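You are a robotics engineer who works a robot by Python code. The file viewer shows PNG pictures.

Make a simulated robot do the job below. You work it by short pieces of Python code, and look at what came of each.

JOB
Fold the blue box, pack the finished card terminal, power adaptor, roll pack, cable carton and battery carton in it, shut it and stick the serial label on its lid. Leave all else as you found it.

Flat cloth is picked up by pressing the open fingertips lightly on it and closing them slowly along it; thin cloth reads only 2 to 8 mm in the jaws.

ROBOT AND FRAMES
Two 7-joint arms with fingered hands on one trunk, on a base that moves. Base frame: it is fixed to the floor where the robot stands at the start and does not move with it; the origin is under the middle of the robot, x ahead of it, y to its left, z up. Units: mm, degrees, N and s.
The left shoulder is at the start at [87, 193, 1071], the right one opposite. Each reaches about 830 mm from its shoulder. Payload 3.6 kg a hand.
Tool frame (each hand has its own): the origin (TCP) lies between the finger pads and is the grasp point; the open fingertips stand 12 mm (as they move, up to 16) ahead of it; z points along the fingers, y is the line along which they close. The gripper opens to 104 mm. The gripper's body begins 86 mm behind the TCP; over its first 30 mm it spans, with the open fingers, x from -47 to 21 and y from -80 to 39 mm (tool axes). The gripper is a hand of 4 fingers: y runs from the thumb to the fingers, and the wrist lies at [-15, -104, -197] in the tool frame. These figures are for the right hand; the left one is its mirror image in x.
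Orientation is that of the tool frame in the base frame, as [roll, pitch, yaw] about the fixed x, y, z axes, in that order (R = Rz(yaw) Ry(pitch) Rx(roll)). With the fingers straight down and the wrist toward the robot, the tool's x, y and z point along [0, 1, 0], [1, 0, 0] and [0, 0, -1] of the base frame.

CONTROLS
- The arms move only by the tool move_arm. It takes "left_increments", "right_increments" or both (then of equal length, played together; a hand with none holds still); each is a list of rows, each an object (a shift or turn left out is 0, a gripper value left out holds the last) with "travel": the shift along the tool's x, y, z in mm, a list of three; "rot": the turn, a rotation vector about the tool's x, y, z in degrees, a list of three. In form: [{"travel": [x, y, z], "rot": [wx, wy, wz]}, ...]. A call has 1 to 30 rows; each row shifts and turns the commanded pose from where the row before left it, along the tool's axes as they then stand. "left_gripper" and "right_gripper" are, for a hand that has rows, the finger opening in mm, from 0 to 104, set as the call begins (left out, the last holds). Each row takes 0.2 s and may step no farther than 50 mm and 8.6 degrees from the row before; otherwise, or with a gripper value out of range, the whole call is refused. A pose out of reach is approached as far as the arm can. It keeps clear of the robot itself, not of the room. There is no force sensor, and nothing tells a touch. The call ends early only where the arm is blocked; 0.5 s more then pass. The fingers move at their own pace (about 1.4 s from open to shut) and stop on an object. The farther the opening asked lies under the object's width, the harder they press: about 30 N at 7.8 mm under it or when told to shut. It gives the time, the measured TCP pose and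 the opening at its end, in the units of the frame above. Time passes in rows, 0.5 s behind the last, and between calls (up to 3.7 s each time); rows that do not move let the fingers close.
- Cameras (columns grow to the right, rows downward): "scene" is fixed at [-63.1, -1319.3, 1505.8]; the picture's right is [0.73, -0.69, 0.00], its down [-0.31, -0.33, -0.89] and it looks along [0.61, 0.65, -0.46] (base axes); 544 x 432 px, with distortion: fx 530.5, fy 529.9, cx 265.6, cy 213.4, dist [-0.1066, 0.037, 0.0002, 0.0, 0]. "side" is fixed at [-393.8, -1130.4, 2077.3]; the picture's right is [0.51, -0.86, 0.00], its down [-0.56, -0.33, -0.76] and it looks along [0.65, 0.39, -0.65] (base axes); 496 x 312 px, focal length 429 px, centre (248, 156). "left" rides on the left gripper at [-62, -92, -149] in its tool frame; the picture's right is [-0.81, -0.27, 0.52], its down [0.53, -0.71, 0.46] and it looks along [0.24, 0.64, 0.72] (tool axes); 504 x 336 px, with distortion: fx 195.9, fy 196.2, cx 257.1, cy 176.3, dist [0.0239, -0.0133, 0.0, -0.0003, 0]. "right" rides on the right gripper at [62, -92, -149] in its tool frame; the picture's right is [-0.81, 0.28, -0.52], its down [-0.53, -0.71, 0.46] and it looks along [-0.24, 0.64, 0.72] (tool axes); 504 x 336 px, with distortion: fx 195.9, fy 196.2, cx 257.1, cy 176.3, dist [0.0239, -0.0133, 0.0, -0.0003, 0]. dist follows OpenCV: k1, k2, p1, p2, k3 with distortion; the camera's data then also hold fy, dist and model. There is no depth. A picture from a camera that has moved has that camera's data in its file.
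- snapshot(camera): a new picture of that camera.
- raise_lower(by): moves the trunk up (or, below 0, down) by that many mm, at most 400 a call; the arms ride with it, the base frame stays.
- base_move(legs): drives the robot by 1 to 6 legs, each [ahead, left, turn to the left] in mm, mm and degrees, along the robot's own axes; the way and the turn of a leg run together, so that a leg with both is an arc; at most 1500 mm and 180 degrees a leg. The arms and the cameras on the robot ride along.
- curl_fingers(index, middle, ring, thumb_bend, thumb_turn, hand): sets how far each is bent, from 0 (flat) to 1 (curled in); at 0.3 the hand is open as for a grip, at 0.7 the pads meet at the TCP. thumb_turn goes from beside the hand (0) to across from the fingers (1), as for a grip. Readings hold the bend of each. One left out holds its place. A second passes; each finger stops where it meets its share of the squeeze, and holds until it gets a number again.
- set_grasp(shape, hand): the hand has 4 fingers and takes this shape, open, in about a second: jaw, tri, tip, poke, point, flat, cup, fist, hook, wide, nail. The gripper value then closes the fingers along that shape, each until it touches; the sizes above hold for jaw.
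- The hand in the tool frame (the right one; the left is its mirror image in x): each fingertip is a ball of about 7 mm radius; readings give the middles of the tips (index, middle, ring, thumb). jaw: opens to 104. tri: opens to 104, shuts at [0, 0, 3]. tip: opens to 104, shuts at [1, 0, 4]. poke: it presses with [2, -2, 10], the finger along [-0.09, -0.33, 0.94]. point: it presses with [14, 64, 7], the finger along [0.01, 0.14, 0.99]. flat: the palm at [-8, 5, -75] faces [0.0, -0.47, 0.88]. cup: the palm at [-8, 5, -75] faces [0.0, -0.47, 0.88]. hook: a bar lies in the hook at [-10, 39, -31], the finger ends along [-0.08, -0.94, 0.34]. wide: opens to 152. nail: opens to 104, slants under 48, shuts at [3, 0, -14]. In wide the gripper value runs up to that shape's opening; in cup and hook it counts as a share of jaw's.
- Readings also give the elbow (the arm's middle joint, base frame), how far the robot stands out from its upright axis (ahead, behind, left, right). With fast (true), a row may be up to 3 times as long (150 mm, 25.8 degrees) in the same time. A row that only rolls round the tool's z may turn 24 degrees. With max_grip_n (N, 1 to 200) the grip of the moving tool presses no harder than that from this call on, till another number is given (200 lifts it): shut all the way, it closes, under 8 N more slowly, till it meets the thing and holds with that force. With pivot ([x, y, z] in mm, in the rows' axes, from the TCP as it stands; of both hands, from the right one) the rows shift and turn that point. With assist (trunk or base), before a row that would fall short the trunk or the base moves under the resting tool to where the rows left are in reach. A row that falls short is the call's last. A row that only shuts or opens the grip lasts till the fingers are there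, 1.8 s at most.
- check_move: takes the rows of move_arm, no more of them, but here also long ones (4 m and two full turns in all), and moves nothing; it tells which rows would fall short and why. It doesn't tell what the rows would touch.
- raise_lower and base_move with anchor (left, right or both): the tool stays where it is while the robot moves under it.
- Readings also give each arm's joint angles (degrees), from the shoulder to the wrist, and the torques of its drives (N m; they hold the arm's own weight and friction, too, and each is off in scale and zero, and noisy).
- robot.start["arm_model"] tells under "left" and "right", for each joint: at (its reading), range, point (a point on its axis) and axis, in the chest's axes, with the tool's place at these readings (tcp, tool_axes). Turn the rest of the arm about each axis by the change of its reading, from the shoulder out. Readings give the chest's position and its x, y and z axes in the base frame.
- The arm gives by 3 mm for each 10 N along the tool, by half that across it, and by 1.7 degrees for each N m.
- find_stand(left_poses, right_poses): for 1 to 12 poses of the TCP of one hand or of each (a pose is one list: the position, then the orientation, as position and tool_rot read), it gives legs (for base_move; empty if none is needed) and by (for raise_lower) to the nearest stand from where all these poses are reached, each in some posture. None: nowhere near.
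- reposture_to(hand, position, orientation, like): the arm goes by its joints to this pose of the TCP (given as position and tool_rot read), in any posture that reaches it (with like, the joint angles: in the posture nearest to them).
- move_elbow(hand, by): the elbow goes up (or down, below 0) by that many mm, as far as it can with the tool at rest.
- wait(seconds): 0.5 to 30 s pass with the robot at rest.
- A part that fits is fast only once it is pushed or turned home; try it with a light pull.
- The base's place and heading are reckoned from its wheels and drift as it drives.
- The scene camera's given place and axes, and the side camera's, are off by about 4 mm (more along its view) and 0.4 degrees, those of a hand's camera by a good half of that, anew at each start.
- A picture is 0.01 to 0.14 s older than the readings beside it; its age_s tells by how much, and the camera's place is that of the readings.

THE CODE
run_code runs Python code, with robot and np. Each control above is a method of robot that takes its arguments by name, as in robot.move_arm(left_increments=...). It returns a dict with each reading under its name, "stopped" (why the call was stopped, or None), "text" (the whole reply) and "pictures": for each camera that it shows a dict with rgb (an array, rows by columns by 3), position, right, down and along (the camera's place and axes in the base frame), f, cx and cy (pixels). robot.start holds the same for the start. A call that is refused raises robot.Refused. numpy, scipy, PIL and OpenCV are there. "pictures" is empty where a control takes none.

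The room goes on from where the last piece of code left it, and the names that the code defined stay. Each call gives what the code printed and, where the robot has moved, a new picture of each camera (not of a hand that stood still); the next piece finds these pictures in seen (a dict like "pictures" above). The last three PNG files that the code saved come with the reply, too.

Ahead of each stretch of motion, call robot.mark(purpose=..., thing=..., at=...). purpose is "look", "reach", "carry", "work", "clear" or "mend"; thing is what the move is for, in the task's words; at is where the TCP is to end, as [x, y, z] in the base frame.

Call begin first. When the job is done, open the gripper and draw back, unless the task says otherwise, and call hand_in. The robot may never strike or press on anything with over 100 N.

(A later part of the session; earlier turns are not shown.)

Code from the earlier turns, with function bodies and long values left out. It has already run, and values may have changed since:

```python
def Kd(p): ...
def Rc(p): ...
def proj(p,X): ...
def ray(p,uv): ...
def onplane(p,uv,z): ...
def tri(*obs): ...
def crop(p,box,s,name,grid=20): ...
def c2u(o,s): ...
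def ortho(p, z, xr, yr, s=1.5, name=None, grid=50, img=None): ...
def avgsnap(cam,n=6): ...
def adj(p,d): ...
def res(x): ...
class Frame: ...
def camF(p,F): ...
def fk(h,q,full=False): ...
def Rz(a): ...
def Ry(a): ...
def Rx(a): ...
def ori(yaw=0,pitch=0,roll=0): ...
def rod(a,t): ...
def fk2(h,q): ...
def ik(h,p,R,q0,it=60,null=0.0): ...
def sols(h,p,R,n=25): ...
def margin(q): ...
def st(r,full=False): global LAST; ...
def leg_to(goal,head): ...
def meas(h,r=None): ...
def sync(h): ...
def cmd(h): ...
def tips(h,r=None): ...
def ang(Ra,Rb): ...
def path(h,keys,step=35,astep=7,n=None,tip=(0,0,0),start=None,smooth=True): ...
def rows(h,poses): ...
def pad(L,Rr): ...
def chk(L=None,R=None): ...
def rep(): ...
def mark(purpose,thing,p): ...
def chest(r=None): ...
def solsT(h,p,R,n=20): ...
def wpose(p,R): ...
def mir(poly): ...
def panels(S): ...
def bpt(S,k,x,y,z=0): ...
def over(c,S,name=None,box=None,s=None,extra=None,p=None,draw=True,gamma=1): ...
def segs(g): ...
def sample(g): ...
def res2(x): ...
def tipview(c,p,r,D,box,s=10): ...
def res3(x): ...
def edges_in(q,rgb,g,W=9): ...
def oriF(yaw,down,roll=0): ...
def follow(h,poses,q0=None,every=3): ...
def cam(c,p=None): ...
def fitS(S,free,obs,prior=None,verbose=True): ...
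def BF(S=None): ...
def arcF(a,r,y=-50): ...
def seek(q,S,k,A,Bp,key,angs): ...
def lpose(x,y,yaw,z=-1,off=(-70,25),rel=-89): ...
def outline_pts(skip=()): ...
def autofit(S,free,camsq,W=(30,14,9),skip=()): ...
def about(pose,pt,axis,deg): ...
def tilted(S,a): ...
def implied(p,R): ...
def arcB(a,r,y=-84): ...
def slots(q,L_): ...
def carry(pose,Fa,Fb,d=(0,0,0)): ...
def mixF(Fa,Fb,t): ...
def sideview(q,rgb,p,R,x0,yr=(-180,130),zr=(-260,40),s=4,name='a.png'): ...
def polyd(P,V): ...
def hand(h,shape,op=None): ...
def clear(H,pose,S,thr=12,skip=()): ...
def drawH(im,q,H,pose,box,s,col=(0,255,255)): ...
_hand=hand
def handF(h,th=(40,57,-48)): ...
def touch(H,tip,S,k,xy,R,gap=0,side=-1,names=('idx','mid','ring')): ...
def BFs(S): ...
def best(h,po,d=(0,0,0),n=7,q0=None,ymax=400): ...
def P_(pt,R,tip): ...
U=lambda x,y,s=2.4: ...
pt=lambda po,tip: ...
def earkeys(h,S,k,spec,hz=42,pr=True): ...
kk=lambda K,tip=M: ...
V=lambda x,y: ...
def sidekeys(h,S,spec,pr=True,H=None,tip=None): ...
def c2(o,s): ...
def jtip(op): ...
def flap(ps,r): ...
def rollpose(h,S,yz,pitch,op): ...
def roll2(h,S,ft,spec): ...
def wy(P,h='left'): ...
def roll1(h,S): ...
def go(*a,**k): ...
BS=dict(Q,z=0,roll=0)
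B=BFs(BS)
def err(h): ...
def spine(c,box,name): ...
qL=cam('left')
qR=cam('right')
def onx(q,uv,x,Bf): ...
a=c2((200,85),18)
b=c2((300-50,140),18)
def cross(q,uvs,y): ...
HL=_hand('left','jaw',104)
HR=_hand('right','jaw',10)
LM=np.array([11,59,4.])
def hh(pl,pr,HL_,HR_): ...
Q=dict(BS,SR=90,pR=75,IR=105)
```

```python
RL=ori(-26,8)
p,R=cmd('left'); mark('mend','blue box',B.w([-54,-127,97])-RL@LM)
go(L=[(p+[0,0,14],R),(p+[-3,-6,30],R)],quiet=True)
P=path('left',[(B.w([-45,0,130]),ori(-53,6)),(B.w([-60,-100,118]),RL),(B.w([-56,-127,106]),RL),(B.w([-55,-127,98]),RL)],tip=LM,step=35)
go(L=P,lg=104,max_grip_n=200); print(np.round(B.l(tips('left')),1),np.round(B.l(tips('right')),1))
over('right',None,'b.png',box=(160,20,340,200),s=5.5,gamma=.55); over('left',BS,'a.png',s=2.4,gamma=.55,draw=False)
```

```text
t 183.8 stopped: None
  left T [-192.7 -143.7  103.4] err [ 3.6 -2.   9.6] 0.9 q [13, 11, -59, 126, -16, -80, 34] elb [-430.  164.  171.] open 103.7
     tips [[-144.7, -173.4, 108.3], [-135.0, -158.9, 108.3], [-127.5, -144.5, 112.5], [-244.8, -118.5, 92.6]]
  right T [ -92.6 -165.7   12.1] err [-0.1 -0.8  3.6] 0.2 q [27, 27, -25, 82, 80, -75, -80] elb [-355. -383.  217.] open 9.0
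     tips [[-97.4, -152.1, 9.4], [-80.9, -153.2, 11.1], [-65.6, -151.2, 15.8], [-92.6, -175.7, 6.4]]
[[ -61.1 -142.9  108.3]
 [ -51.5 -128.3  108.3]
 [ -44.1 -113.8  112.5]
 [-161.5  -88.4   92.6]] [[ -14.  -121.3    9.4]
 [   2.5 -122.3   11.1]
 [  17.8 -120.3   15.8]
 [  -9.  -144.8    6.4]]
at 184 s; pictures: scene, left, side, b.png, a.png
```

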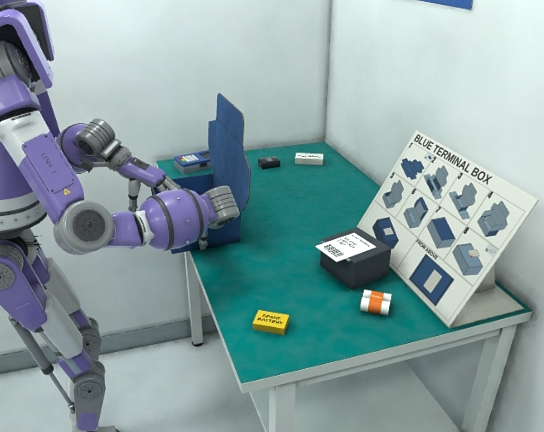

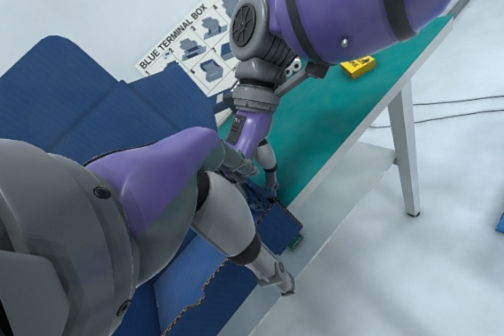

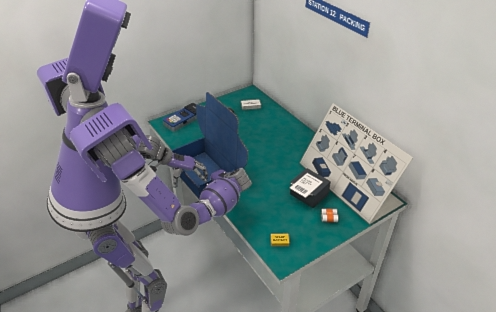

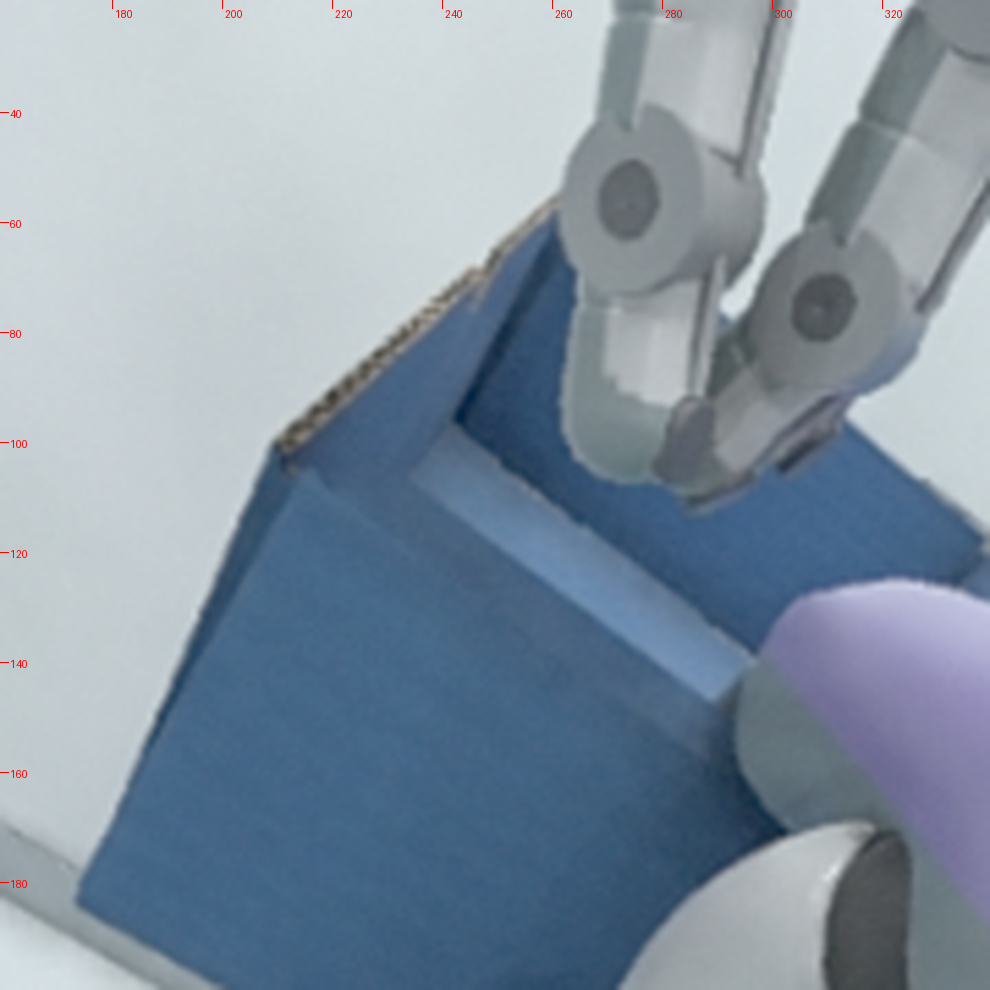

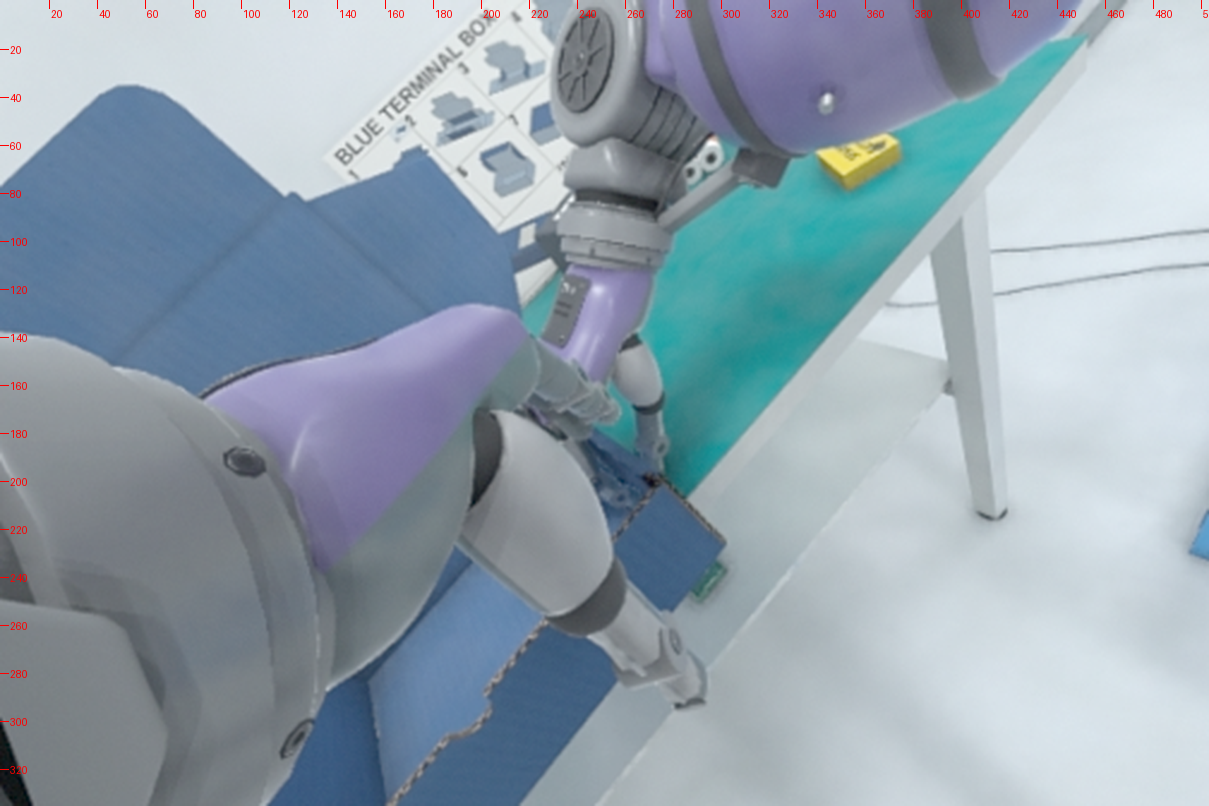

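```python
sync('left'); p,R=cmd('left')
d=B.w([-52,-129.8,108.3])-tips('left')[1]
P=[(p+d+[0,0,-z],R) for z in(8,15,20,24,27)]
mark('mend','blue box',P[-1][0]); go(L=P); print(np.round(B.l(tips('left')),1),np.round(B.l(tips('right')),1))
over('right',None,'b.png',box=(160,20,340,200),s=5.5,gamma=.55); over('left',BS,'a.png',box=(220,150,320,250),s=9,gamma=.55,draw=False)
```

```text
t 185.3 stopped: None
  left T [-194.3 -144.8   83.7] err [-1.1  0.4  7.3] 1.7 q [12, 13, -60, 124, -19, -75, 37] elb [-434.  176.  171.] open 104.5
     tips [[-146.3, -174.4, 90.2], [-136.5, -160.4, 90.5], [-129.3, -145.3, 94.2], [-246.2, -120.0, 71.3]]
  right T [ -93.1 -165.4   12.1] err [-0.6 -0.5  3.6] 0.2 q [27, 27, -25, 82, 80, -75, -80] elb [-356. -386.  216.] open 8.1
     tips [[-98.0, -153.9, 9.6], [-81.4, -152.9, 11.2], [-66.1, -150.9, 15.8], [-92.0, -175.2, 7.0]]
[[ -62.8 -143.8   90.2]
 [ -53.  -129.8   90.5]
 [ -45.9 -114.6   94.2]
 [-162.9  -89.9   71.3]] [[ -14.5 -123.1    9.6]
 [   2.1 -122.    11.2]
 [  17.4 -119.9   15.8]
 [  -8.5 -144.3    7. ]]
at 185 s; pictures: scene, left, side, b.png, a.png
```

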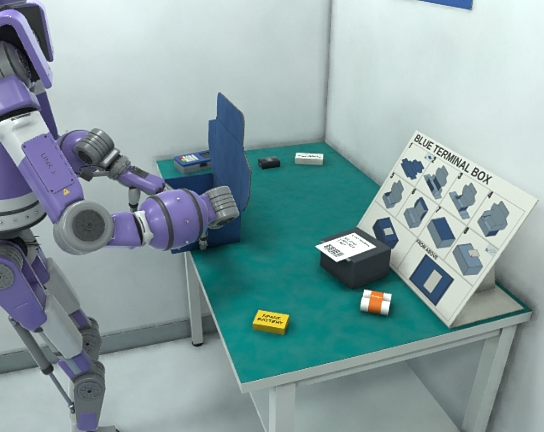

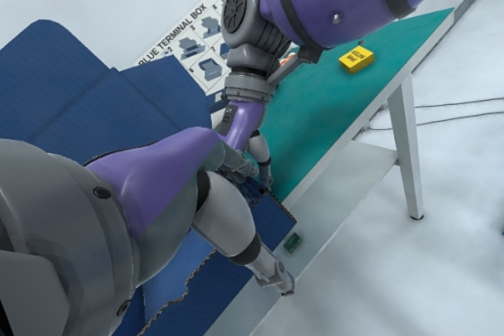

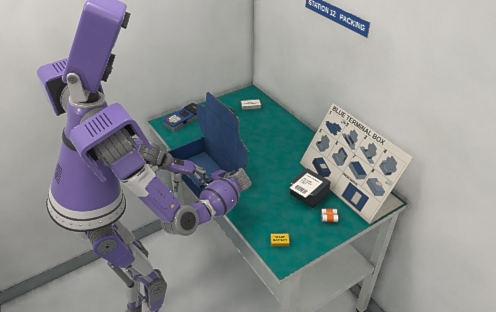

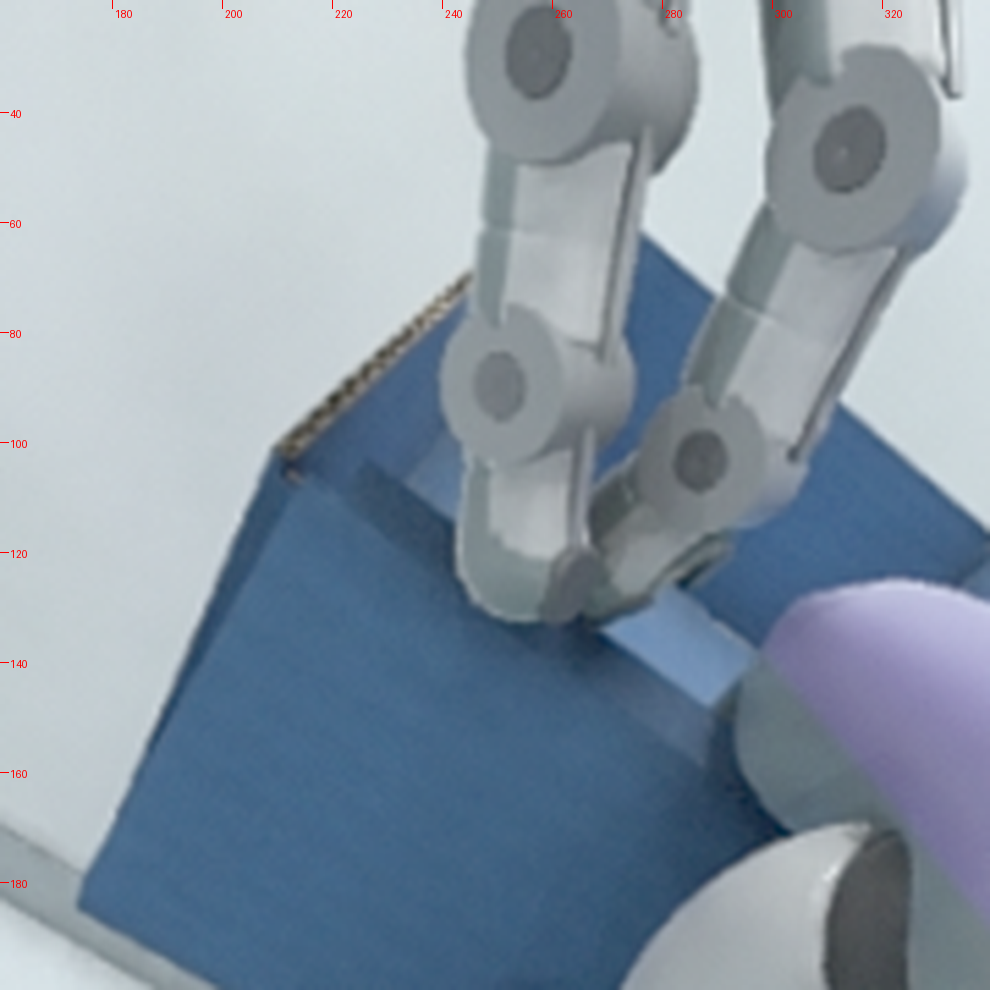

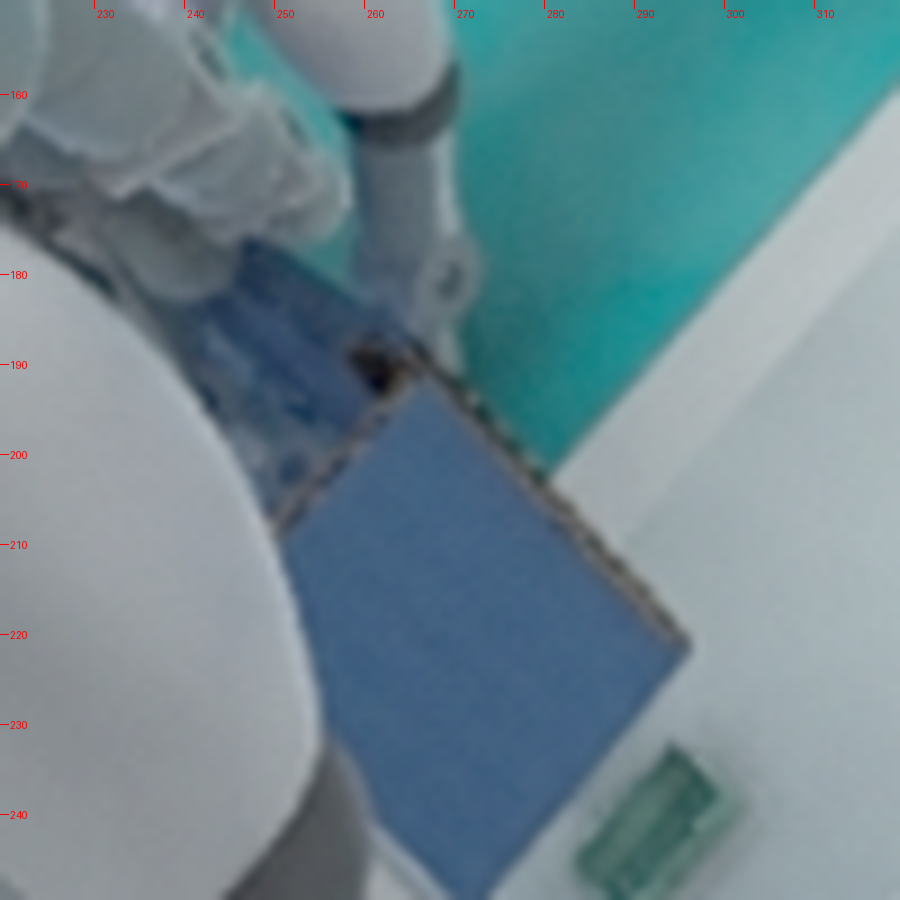

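```python
def prof(name='a.png'):
    q=cam('right'); o=B.l(q['position']); rgb=q['rgb'].astype(float); out=[]
    from scipy.ndimage import map_coordinates
    zs=np.arange(70,92,.25); rows_=[]
    for x0,x1 in((-80,-70),(-42,-30)):
        pts=np.array([[x,-137.5,z] for z in zs for x in np.linspace(x0,x1,8)]); uv=proj(q,np.array([B.w(p) for p in pts]))
        v=np.stack([map_coordinates(rgb[...,c],[uv[:,1],uv[:,0]],order=3) for c in range(3)],1).reshape(len(zs),8,3).mean(1); rows_.append(v)
        print([(float(z),int(g)) for z,g in zip(zs[::2],v[::2,2])])
    over('right',None,name,box=(200,85,300,170),s=11,gamma=.55)
prof()
```

```text
[(70.0, 79), (70.5, 79), (71.0, 78), (71.5, 77), (72.0, 77), (72.5, 76), (73.0, 75), (73.5, 74), (74.0, 73), (74.5, 72), (75.0, 71), (75.5, 71), (76.0, 71), (76.5, 70), (77.0, 70), (77.5, 68), (78.0, 62), (78.5, 57), (79.0, 53), (79.5, 51), (80.0, 49), (80.5, 48), (81.0, 47), (81.5, 47), (82.0, 47), (82.5, 47), (83.0, 47), (83.5, 46), (84.0, 48), (84.5, 60), (85.0, 74), (85.5, 79), (86.0, 79), (86.5, 79), (87.0, 79), (87.5, 79), (88.0, 80), (88.5, 82), (89.0, 82), (89.5, 82), (90.0, 80), (90.5, 79), (91.0, 81), (91.5, 81)]
[(70.0, 72), (70.5, 71), (71.0, 70), (71.5, 70), (72.0, 69), (72.5, 68), (73.0, 67), (73.5, 67), (74.0, 67), (74.5, 66), (75.0, 65), (75.5, 64), (76.0, 64), (76.5, 63), (77.0, 63), (77.5, 63), (78.0, 65), (78.5, 68), (79.0, 68), (79.5, 67), (80.0, 67), (80.5, 66), (81.0, 65), (81.5, 65), (82.0, 64), (82.5, 64), (83.0, 64), (83.5, 64), (84.0, 65), (84.5, 77), (85.0, 103), (85.5, 121), (86.0, 125), (86.5, 125), (87.0, 125), (87.5, 125), (88.0, 124), (88.5, 123), (89.0, 121), (89.5, 119), (90.0, 118), (90.5, 117), (91.0, 114), (91.5, 111)]
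at 185 s; pictures: a.png
```

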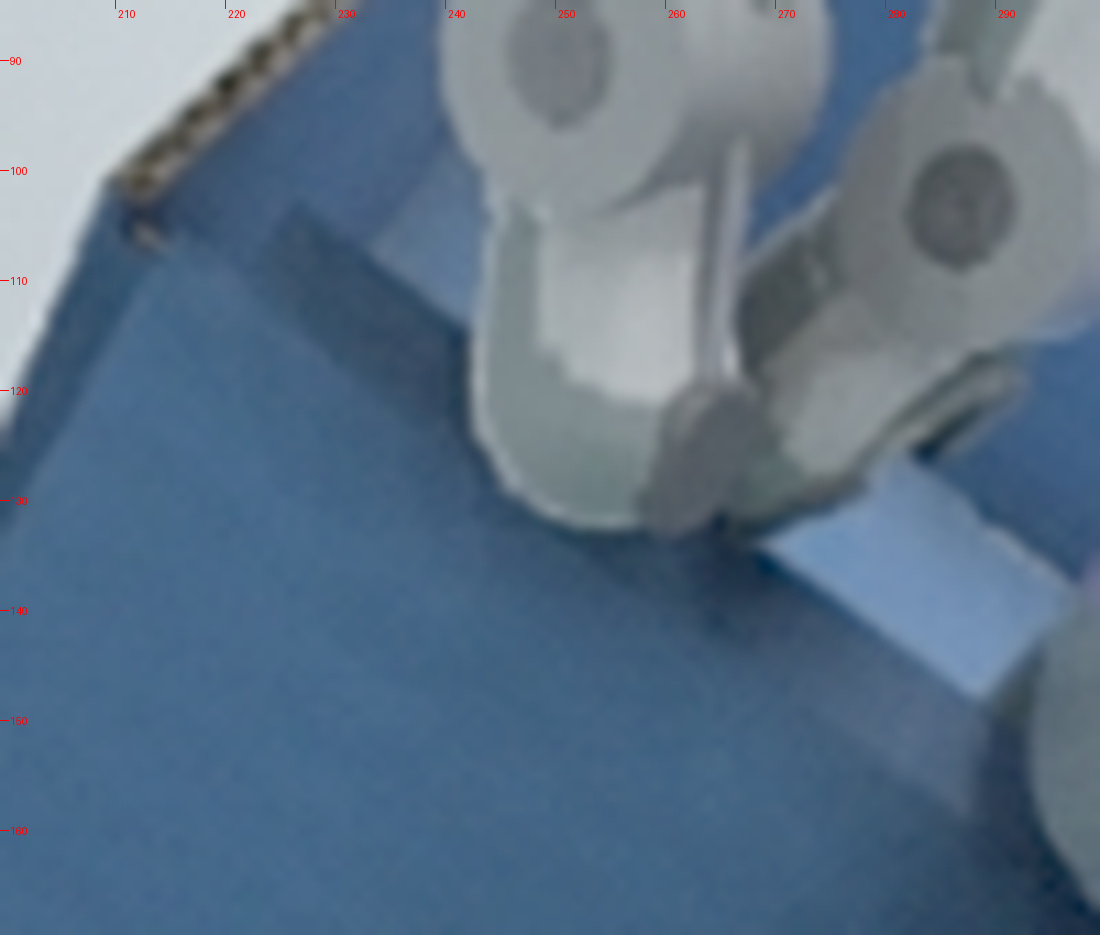

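```python
def band():
    from scipy.ndimage import map_coordinates
    q=cam('right'); rgb=q['rgb'].astype(float); zs=np.arange(72,92,.1)
    pts=np.array([[x,-137.5,z] for z in zs for x in np.linspace(-42,-32,8)]); uv=proj(q,np.array([B.w(p) for p in pts]))
    v=map_coordinates(rgb[...,2],[uv[:,1],uv[:,0]],order=3).reshape(len(zs),8).mean(1); return round(float(zs[np.argmax(np.gradient(v))]),1)
print(band())
mark('work','blue box',cmd('right')[0])
r=robot.curl_fingers(index=.66,middle=.665,ring=.665,thumb_bend=.74,hand='right'); LAST=r
print(np.round(B.l(meas('right')[0]),1),np.round(B.l(tips('right')),1).tolist(),r['right_opening'],r['right_bend'],np.round(B.l(tips('left'))[1],1),band())
prof()
```

```text
84.8
[ -10.1 -136.1   10.5] [[-13.1, -122.4, 8.2], [0.3, -121.7, 9.7], [17.8, -124.3, 14.0], [-9.4, -142.1, 6.6]] 5.4 [0.65, 0.66, 0.65, 0.68, 1.0] [ -52.6 -130.2   90.2] 83.3
[(70.0, 75), (70.5, 74), (71.0, 73), (71.5, 73), (72.0, 71), (72.5, 70), (73.0, 70), (73.5, 69), (74.0, 69), (74.5, 68), (75.0, 68), (75.5, 68), (76.0, 65), (76.5, 59), (77.0, 54), (77.5, 52), (78.0, 49), (78.5, 48), (79.0, 47), (79.5, 46), (80.0, 45), (80.5, 44), (81.0, 44), (81.5, 44), (82.0, 44), (82.5, 49), (83.0, 67), (83.5, 84), (84.0, 89), (84.5, 88), (85.0, 87), (85.5, 85), (86.0, 84), (86.5, 83), (87.0, 82), (87.5, 81), (88.0, 80), (88.5, 78), (89.0, 78), (89.5, 77), (90.0, 78), (90.5, 80), (91.0, 81), (91.5, 82)]
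[(70.0, 68), (70.5, 67), (71.0, 66), (71.5, 66), (72.0, 65), (72.5, 64), (73.0, 64), (73.5, 64), (74.0, 64), (74.5, 63), (75.0, 63), (75.5, 64), (76.0, 66), (76.5, 70), (77.0, 73), (77.5, 74), (78.0, 74), (78.5, 73), (79.0, 72), (79.5, 72), (80.0, 72), (80.5, 72), (81.0, 72), (81.5, 72), (82.0, 71), (82.5, 74), (83.0, 87), (83.5, 109), (84.0, 123), (84.5, 125), (85.0, 126), (85.5, 125), (86.0, 125), (86.5, 126), (87.0, 126), (87.5, 126), (88.0, 125), (88.5, 123), (89.0, 121), (89.5, 119), (90.0, 116), (90.5, 113), (91.0, 110), (91.5, 107)]
at 187 s; pictures: scene, right, side, a.png
```

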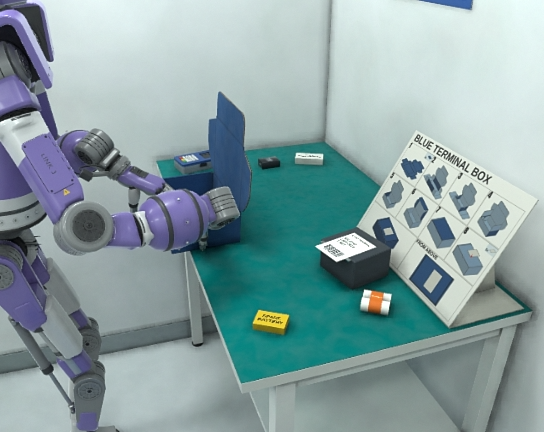

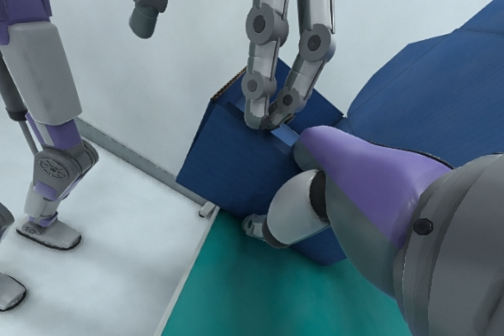

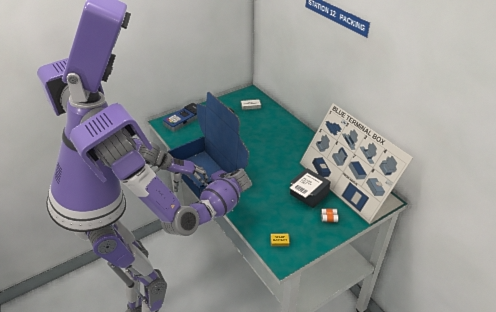

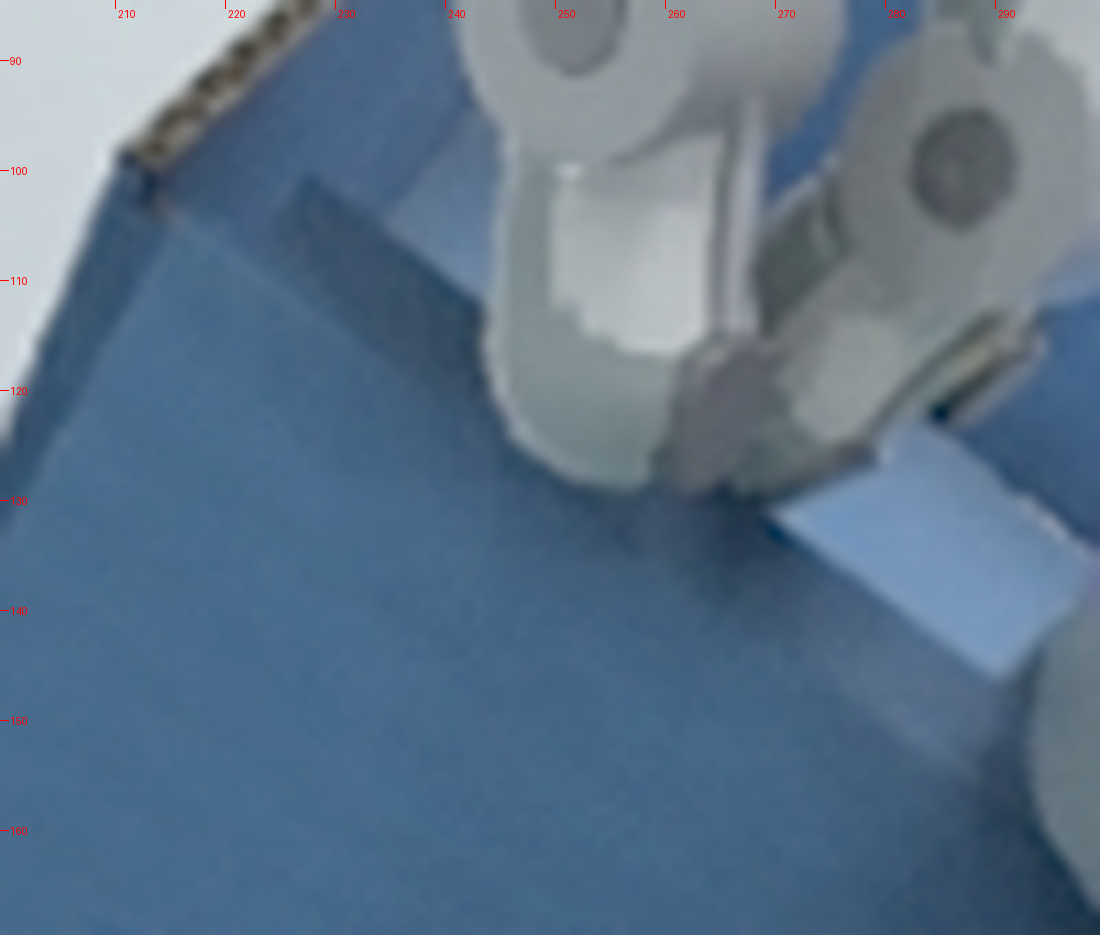

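```python
def band():
    from scipy.ndimage import map_coordinates
    q=cam('right'); rgb=q['rgb'].astype(float); zs=np.arange(72,90,.1); o=[]
    for xs,sg,lo,hi in(((-76,-68),-1,73,81),((-42,-32),1,79,89)):
        pts=np.array([[x,-137.5,z] for z in zs for x in np.linspace(*xs,8)]); uv=proj(q,np.array([B.w(p) for p in pts]))
        v=map_coordinates(rgb[...,2],[uv[:,1],uv[:,0]],order=3).reshape(len(zs),8).mean(1); g=sg*np.gradient(v); g[(zs<lo)|(zs>hi)]=-9; o.append(round(float(zs[np.argmax(g)]),1))
    return o,round(o[1]-o[0],1)
def st(): print('R',np.round(B.l(meas('right')[0]),1),np.round(B.l(tips('right'))[:,1:],1).tolist(),'L',np.round(B.l(tips('left'))[1],1),np.round(err('left'),1),band())
st()
p,R=cmd('left'); mark('work','blue box',p+[0,0,-7])
go(L=[(p+[0,0,-3.5],R),(p+[0,0,-7],R)],quiet=True); st()
r=robot.curl_fingers(index=.63,middle=.635,ring=.63,hand='right'); LAST=r; st()
over('right',None,'a.png',box=(160,20,340,230),s=4.5,gamma=.55); over('scene',BS,'b.png',box=(140,80,290,290),s=4.5)
```

```text
R [ -10.1 -136.1   10.5] [[-122.4, 8.2], [-121.7, 9.7], [-124.3, 14.0], [-142.1, 6.6]] L [ -52.6 -130.2   90.2] [-1.2 -0.1  7.1] ([76.3, 83.3], 7.0)
R [ -10.2 -136.5   10.3] [[-122.8, 8.0], [-122.1, 9.6], [-123.4, 12.6], [-142.5, 6.4]] L [ -51.2 -132.3   89.8] [-0.2 -2.  11.5] ([75.1, 81.5], 6.4)
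R [ -10.6 -136.    10.5] [[-122.3, 9.0], [-119.7, 10.5], [-120.1, 13.7], [-143.2, 7.0]] L [ -52.6 -130.9   88. ] [-0.2 -1.5 11.1] ([76.1, 81.5], 5.4)
at 189 s; pictures: scene, side, a.png, b.png
```

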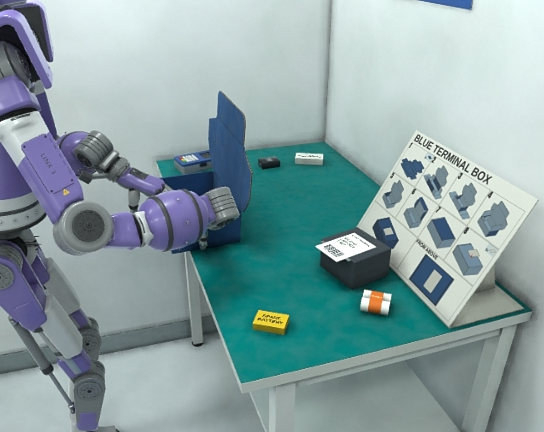

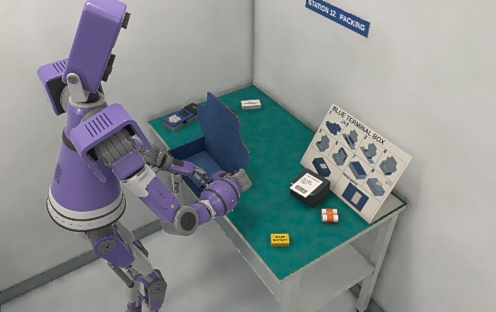

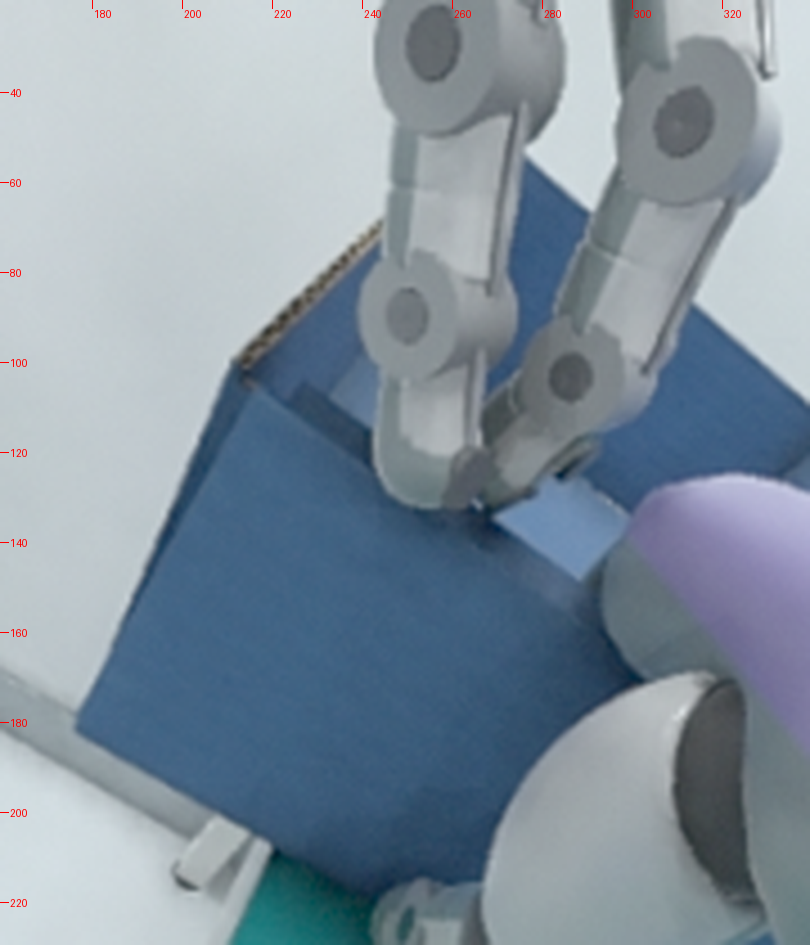

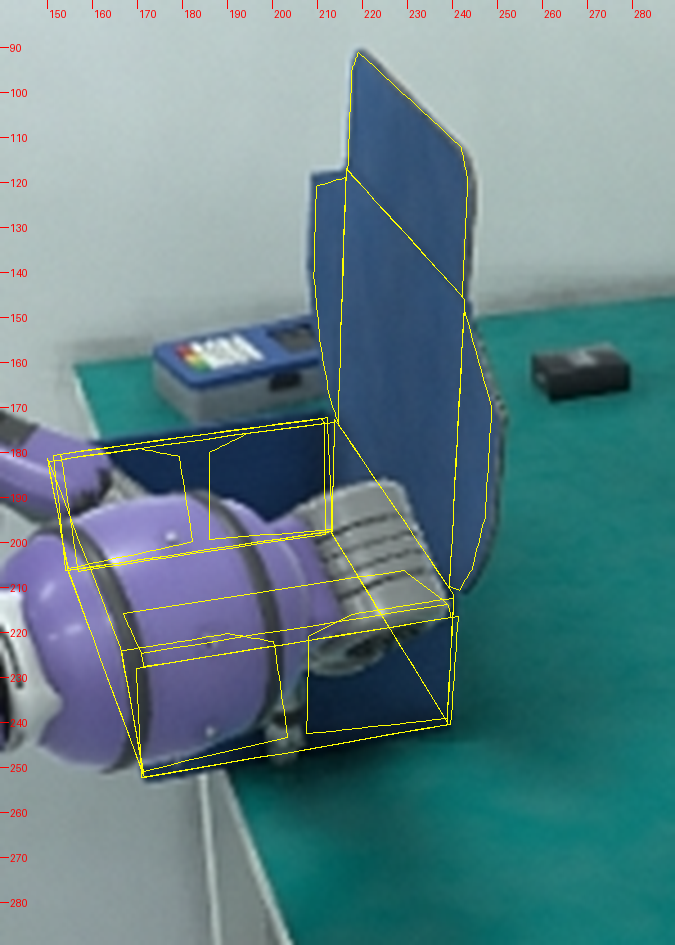

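```python
import inspect
rep(); st()
over('left',BS,'a.png',draw=False); over('right',BS,'b.png',draw=False); over('side',BS,'c.png',draw=False)
```

```text
t 188.7 stopped: None
  left T [-193.5 -146.7   80.5] err [-0.2 -1.5 11.1] 2.6 q [12, 13, -60, 123, -20, -73, 38] elb [-435.  180.  170.] open 103.9
     tips [[-145.6, -176.3, 87.9], [-136.0, -161.5, 88.0], [-128.6, -147.3, 92.2], [-245.0, -121.8, 67.1]]
  right T [ -94.1 -166.9   10.5] err [-1.6 -2.   2. ] 0.2 q [26, 27, -25, 82, 80, -75, -80] elb [-357. -383.  215.] open 7.4
     tips [[-96.0, -153.1, 9.0], [-84.0, -150.6, 10.5], [-65.4, -151.1, 13.7], [-93.1, -174.1, 7.0]]
R [ -10.6 -136.    10.5] [[-122.3, 9.0], [-119.7, 10.5], [-120.1, 13.7], [-143.2, 7.0]] L [ -52.6 -130.9   88. ] [-0.2 -1.5 11.1] ([76.1, 81.5], 5.4)
at 189 s; pictures: a.png, b.png, c.png
```

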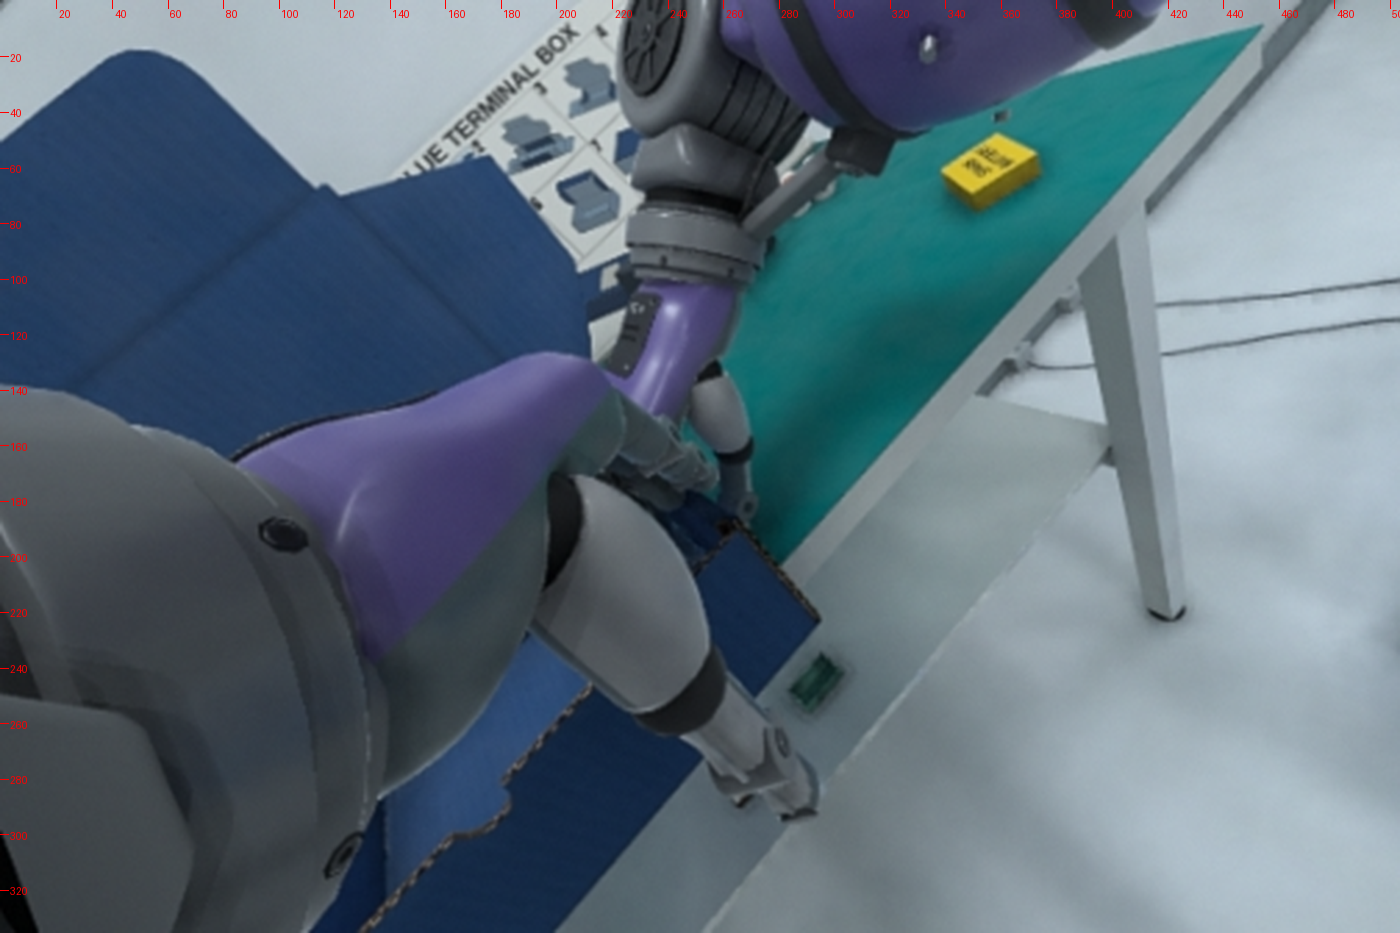

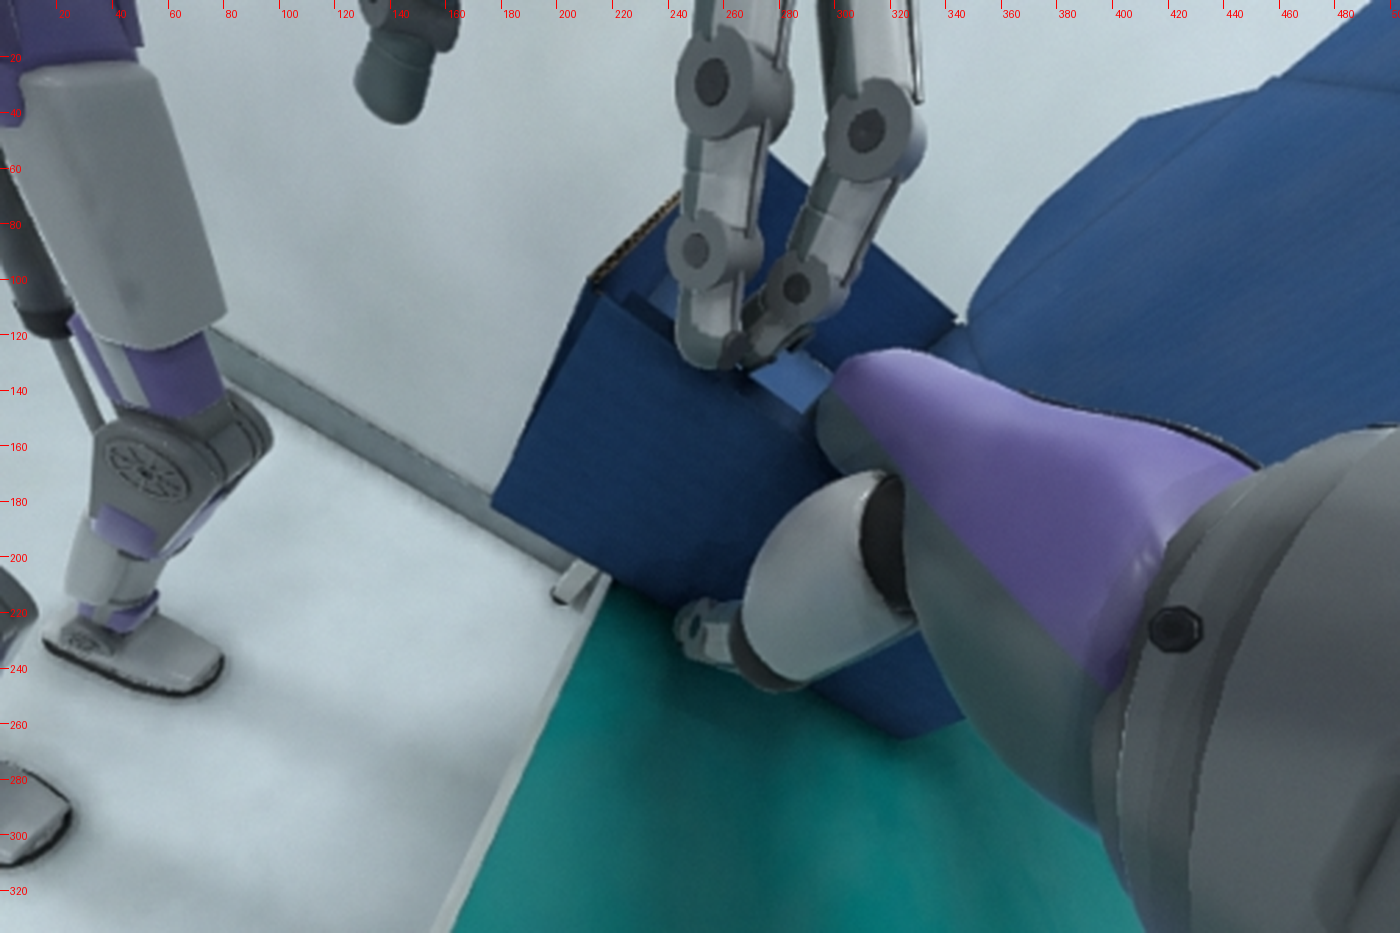

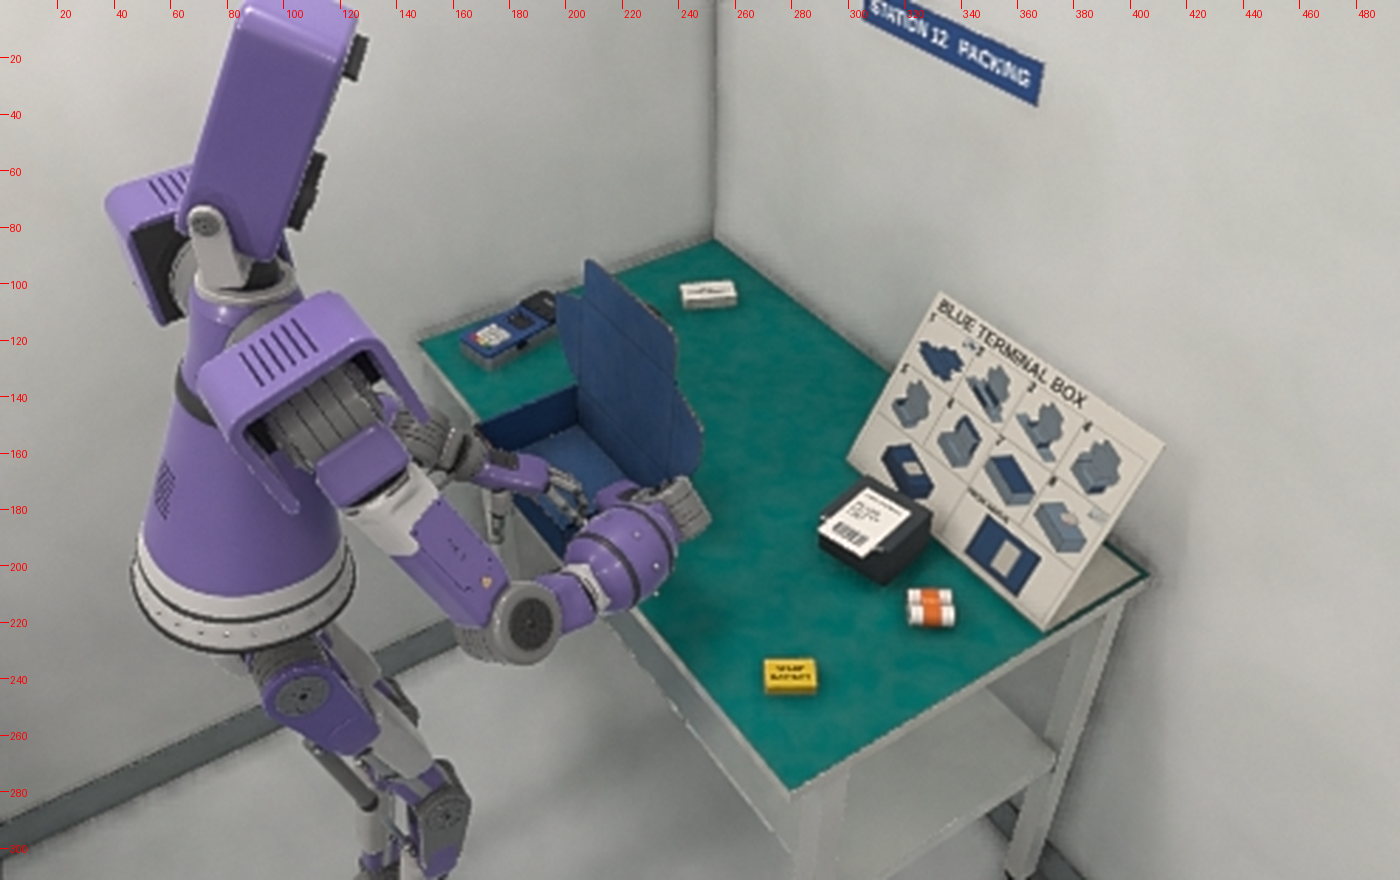

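```python
p,R=cmd('left'); mark('clear','blue box, right side wall',p+[0,0,20])
go(L=path('left',[(p+[0,0,20],R)],step=8),quiet=True); st()
LAST=robot.curl_fingers(hand='right',index=.56,middle=.56,ring=.56); st()
over('left',BS,'a.png',box=(190,130,330,240),draw=False,gamma=.7); over('right',BS,'b.png',box=(160,50,360,260),draw=False,gamma=.7)
```

```text
R [  -9.9 -135.5   10.7] [[-121.8, 9.1], [-119.2, 10.6], [-119.6, 13.9], [-143.3, 5.7]] L [ -52.8 -131.    94.3] [-0.3 -1.1  1.8] ([77.6, 83.2], 5.6)
R [  -9.8 -135.7   10.9] [[-115.5, 10.3], [-109.8, 12.4], [-110.1, 15.7], [-143.5, 5.9]] L [ -52.9 -131.7   96.1] [-0.6 -1.2  2. ] ([78.1, 83.7], 5.6)
at 191 s; pictures: scene, left, side, a.png, b.png
```

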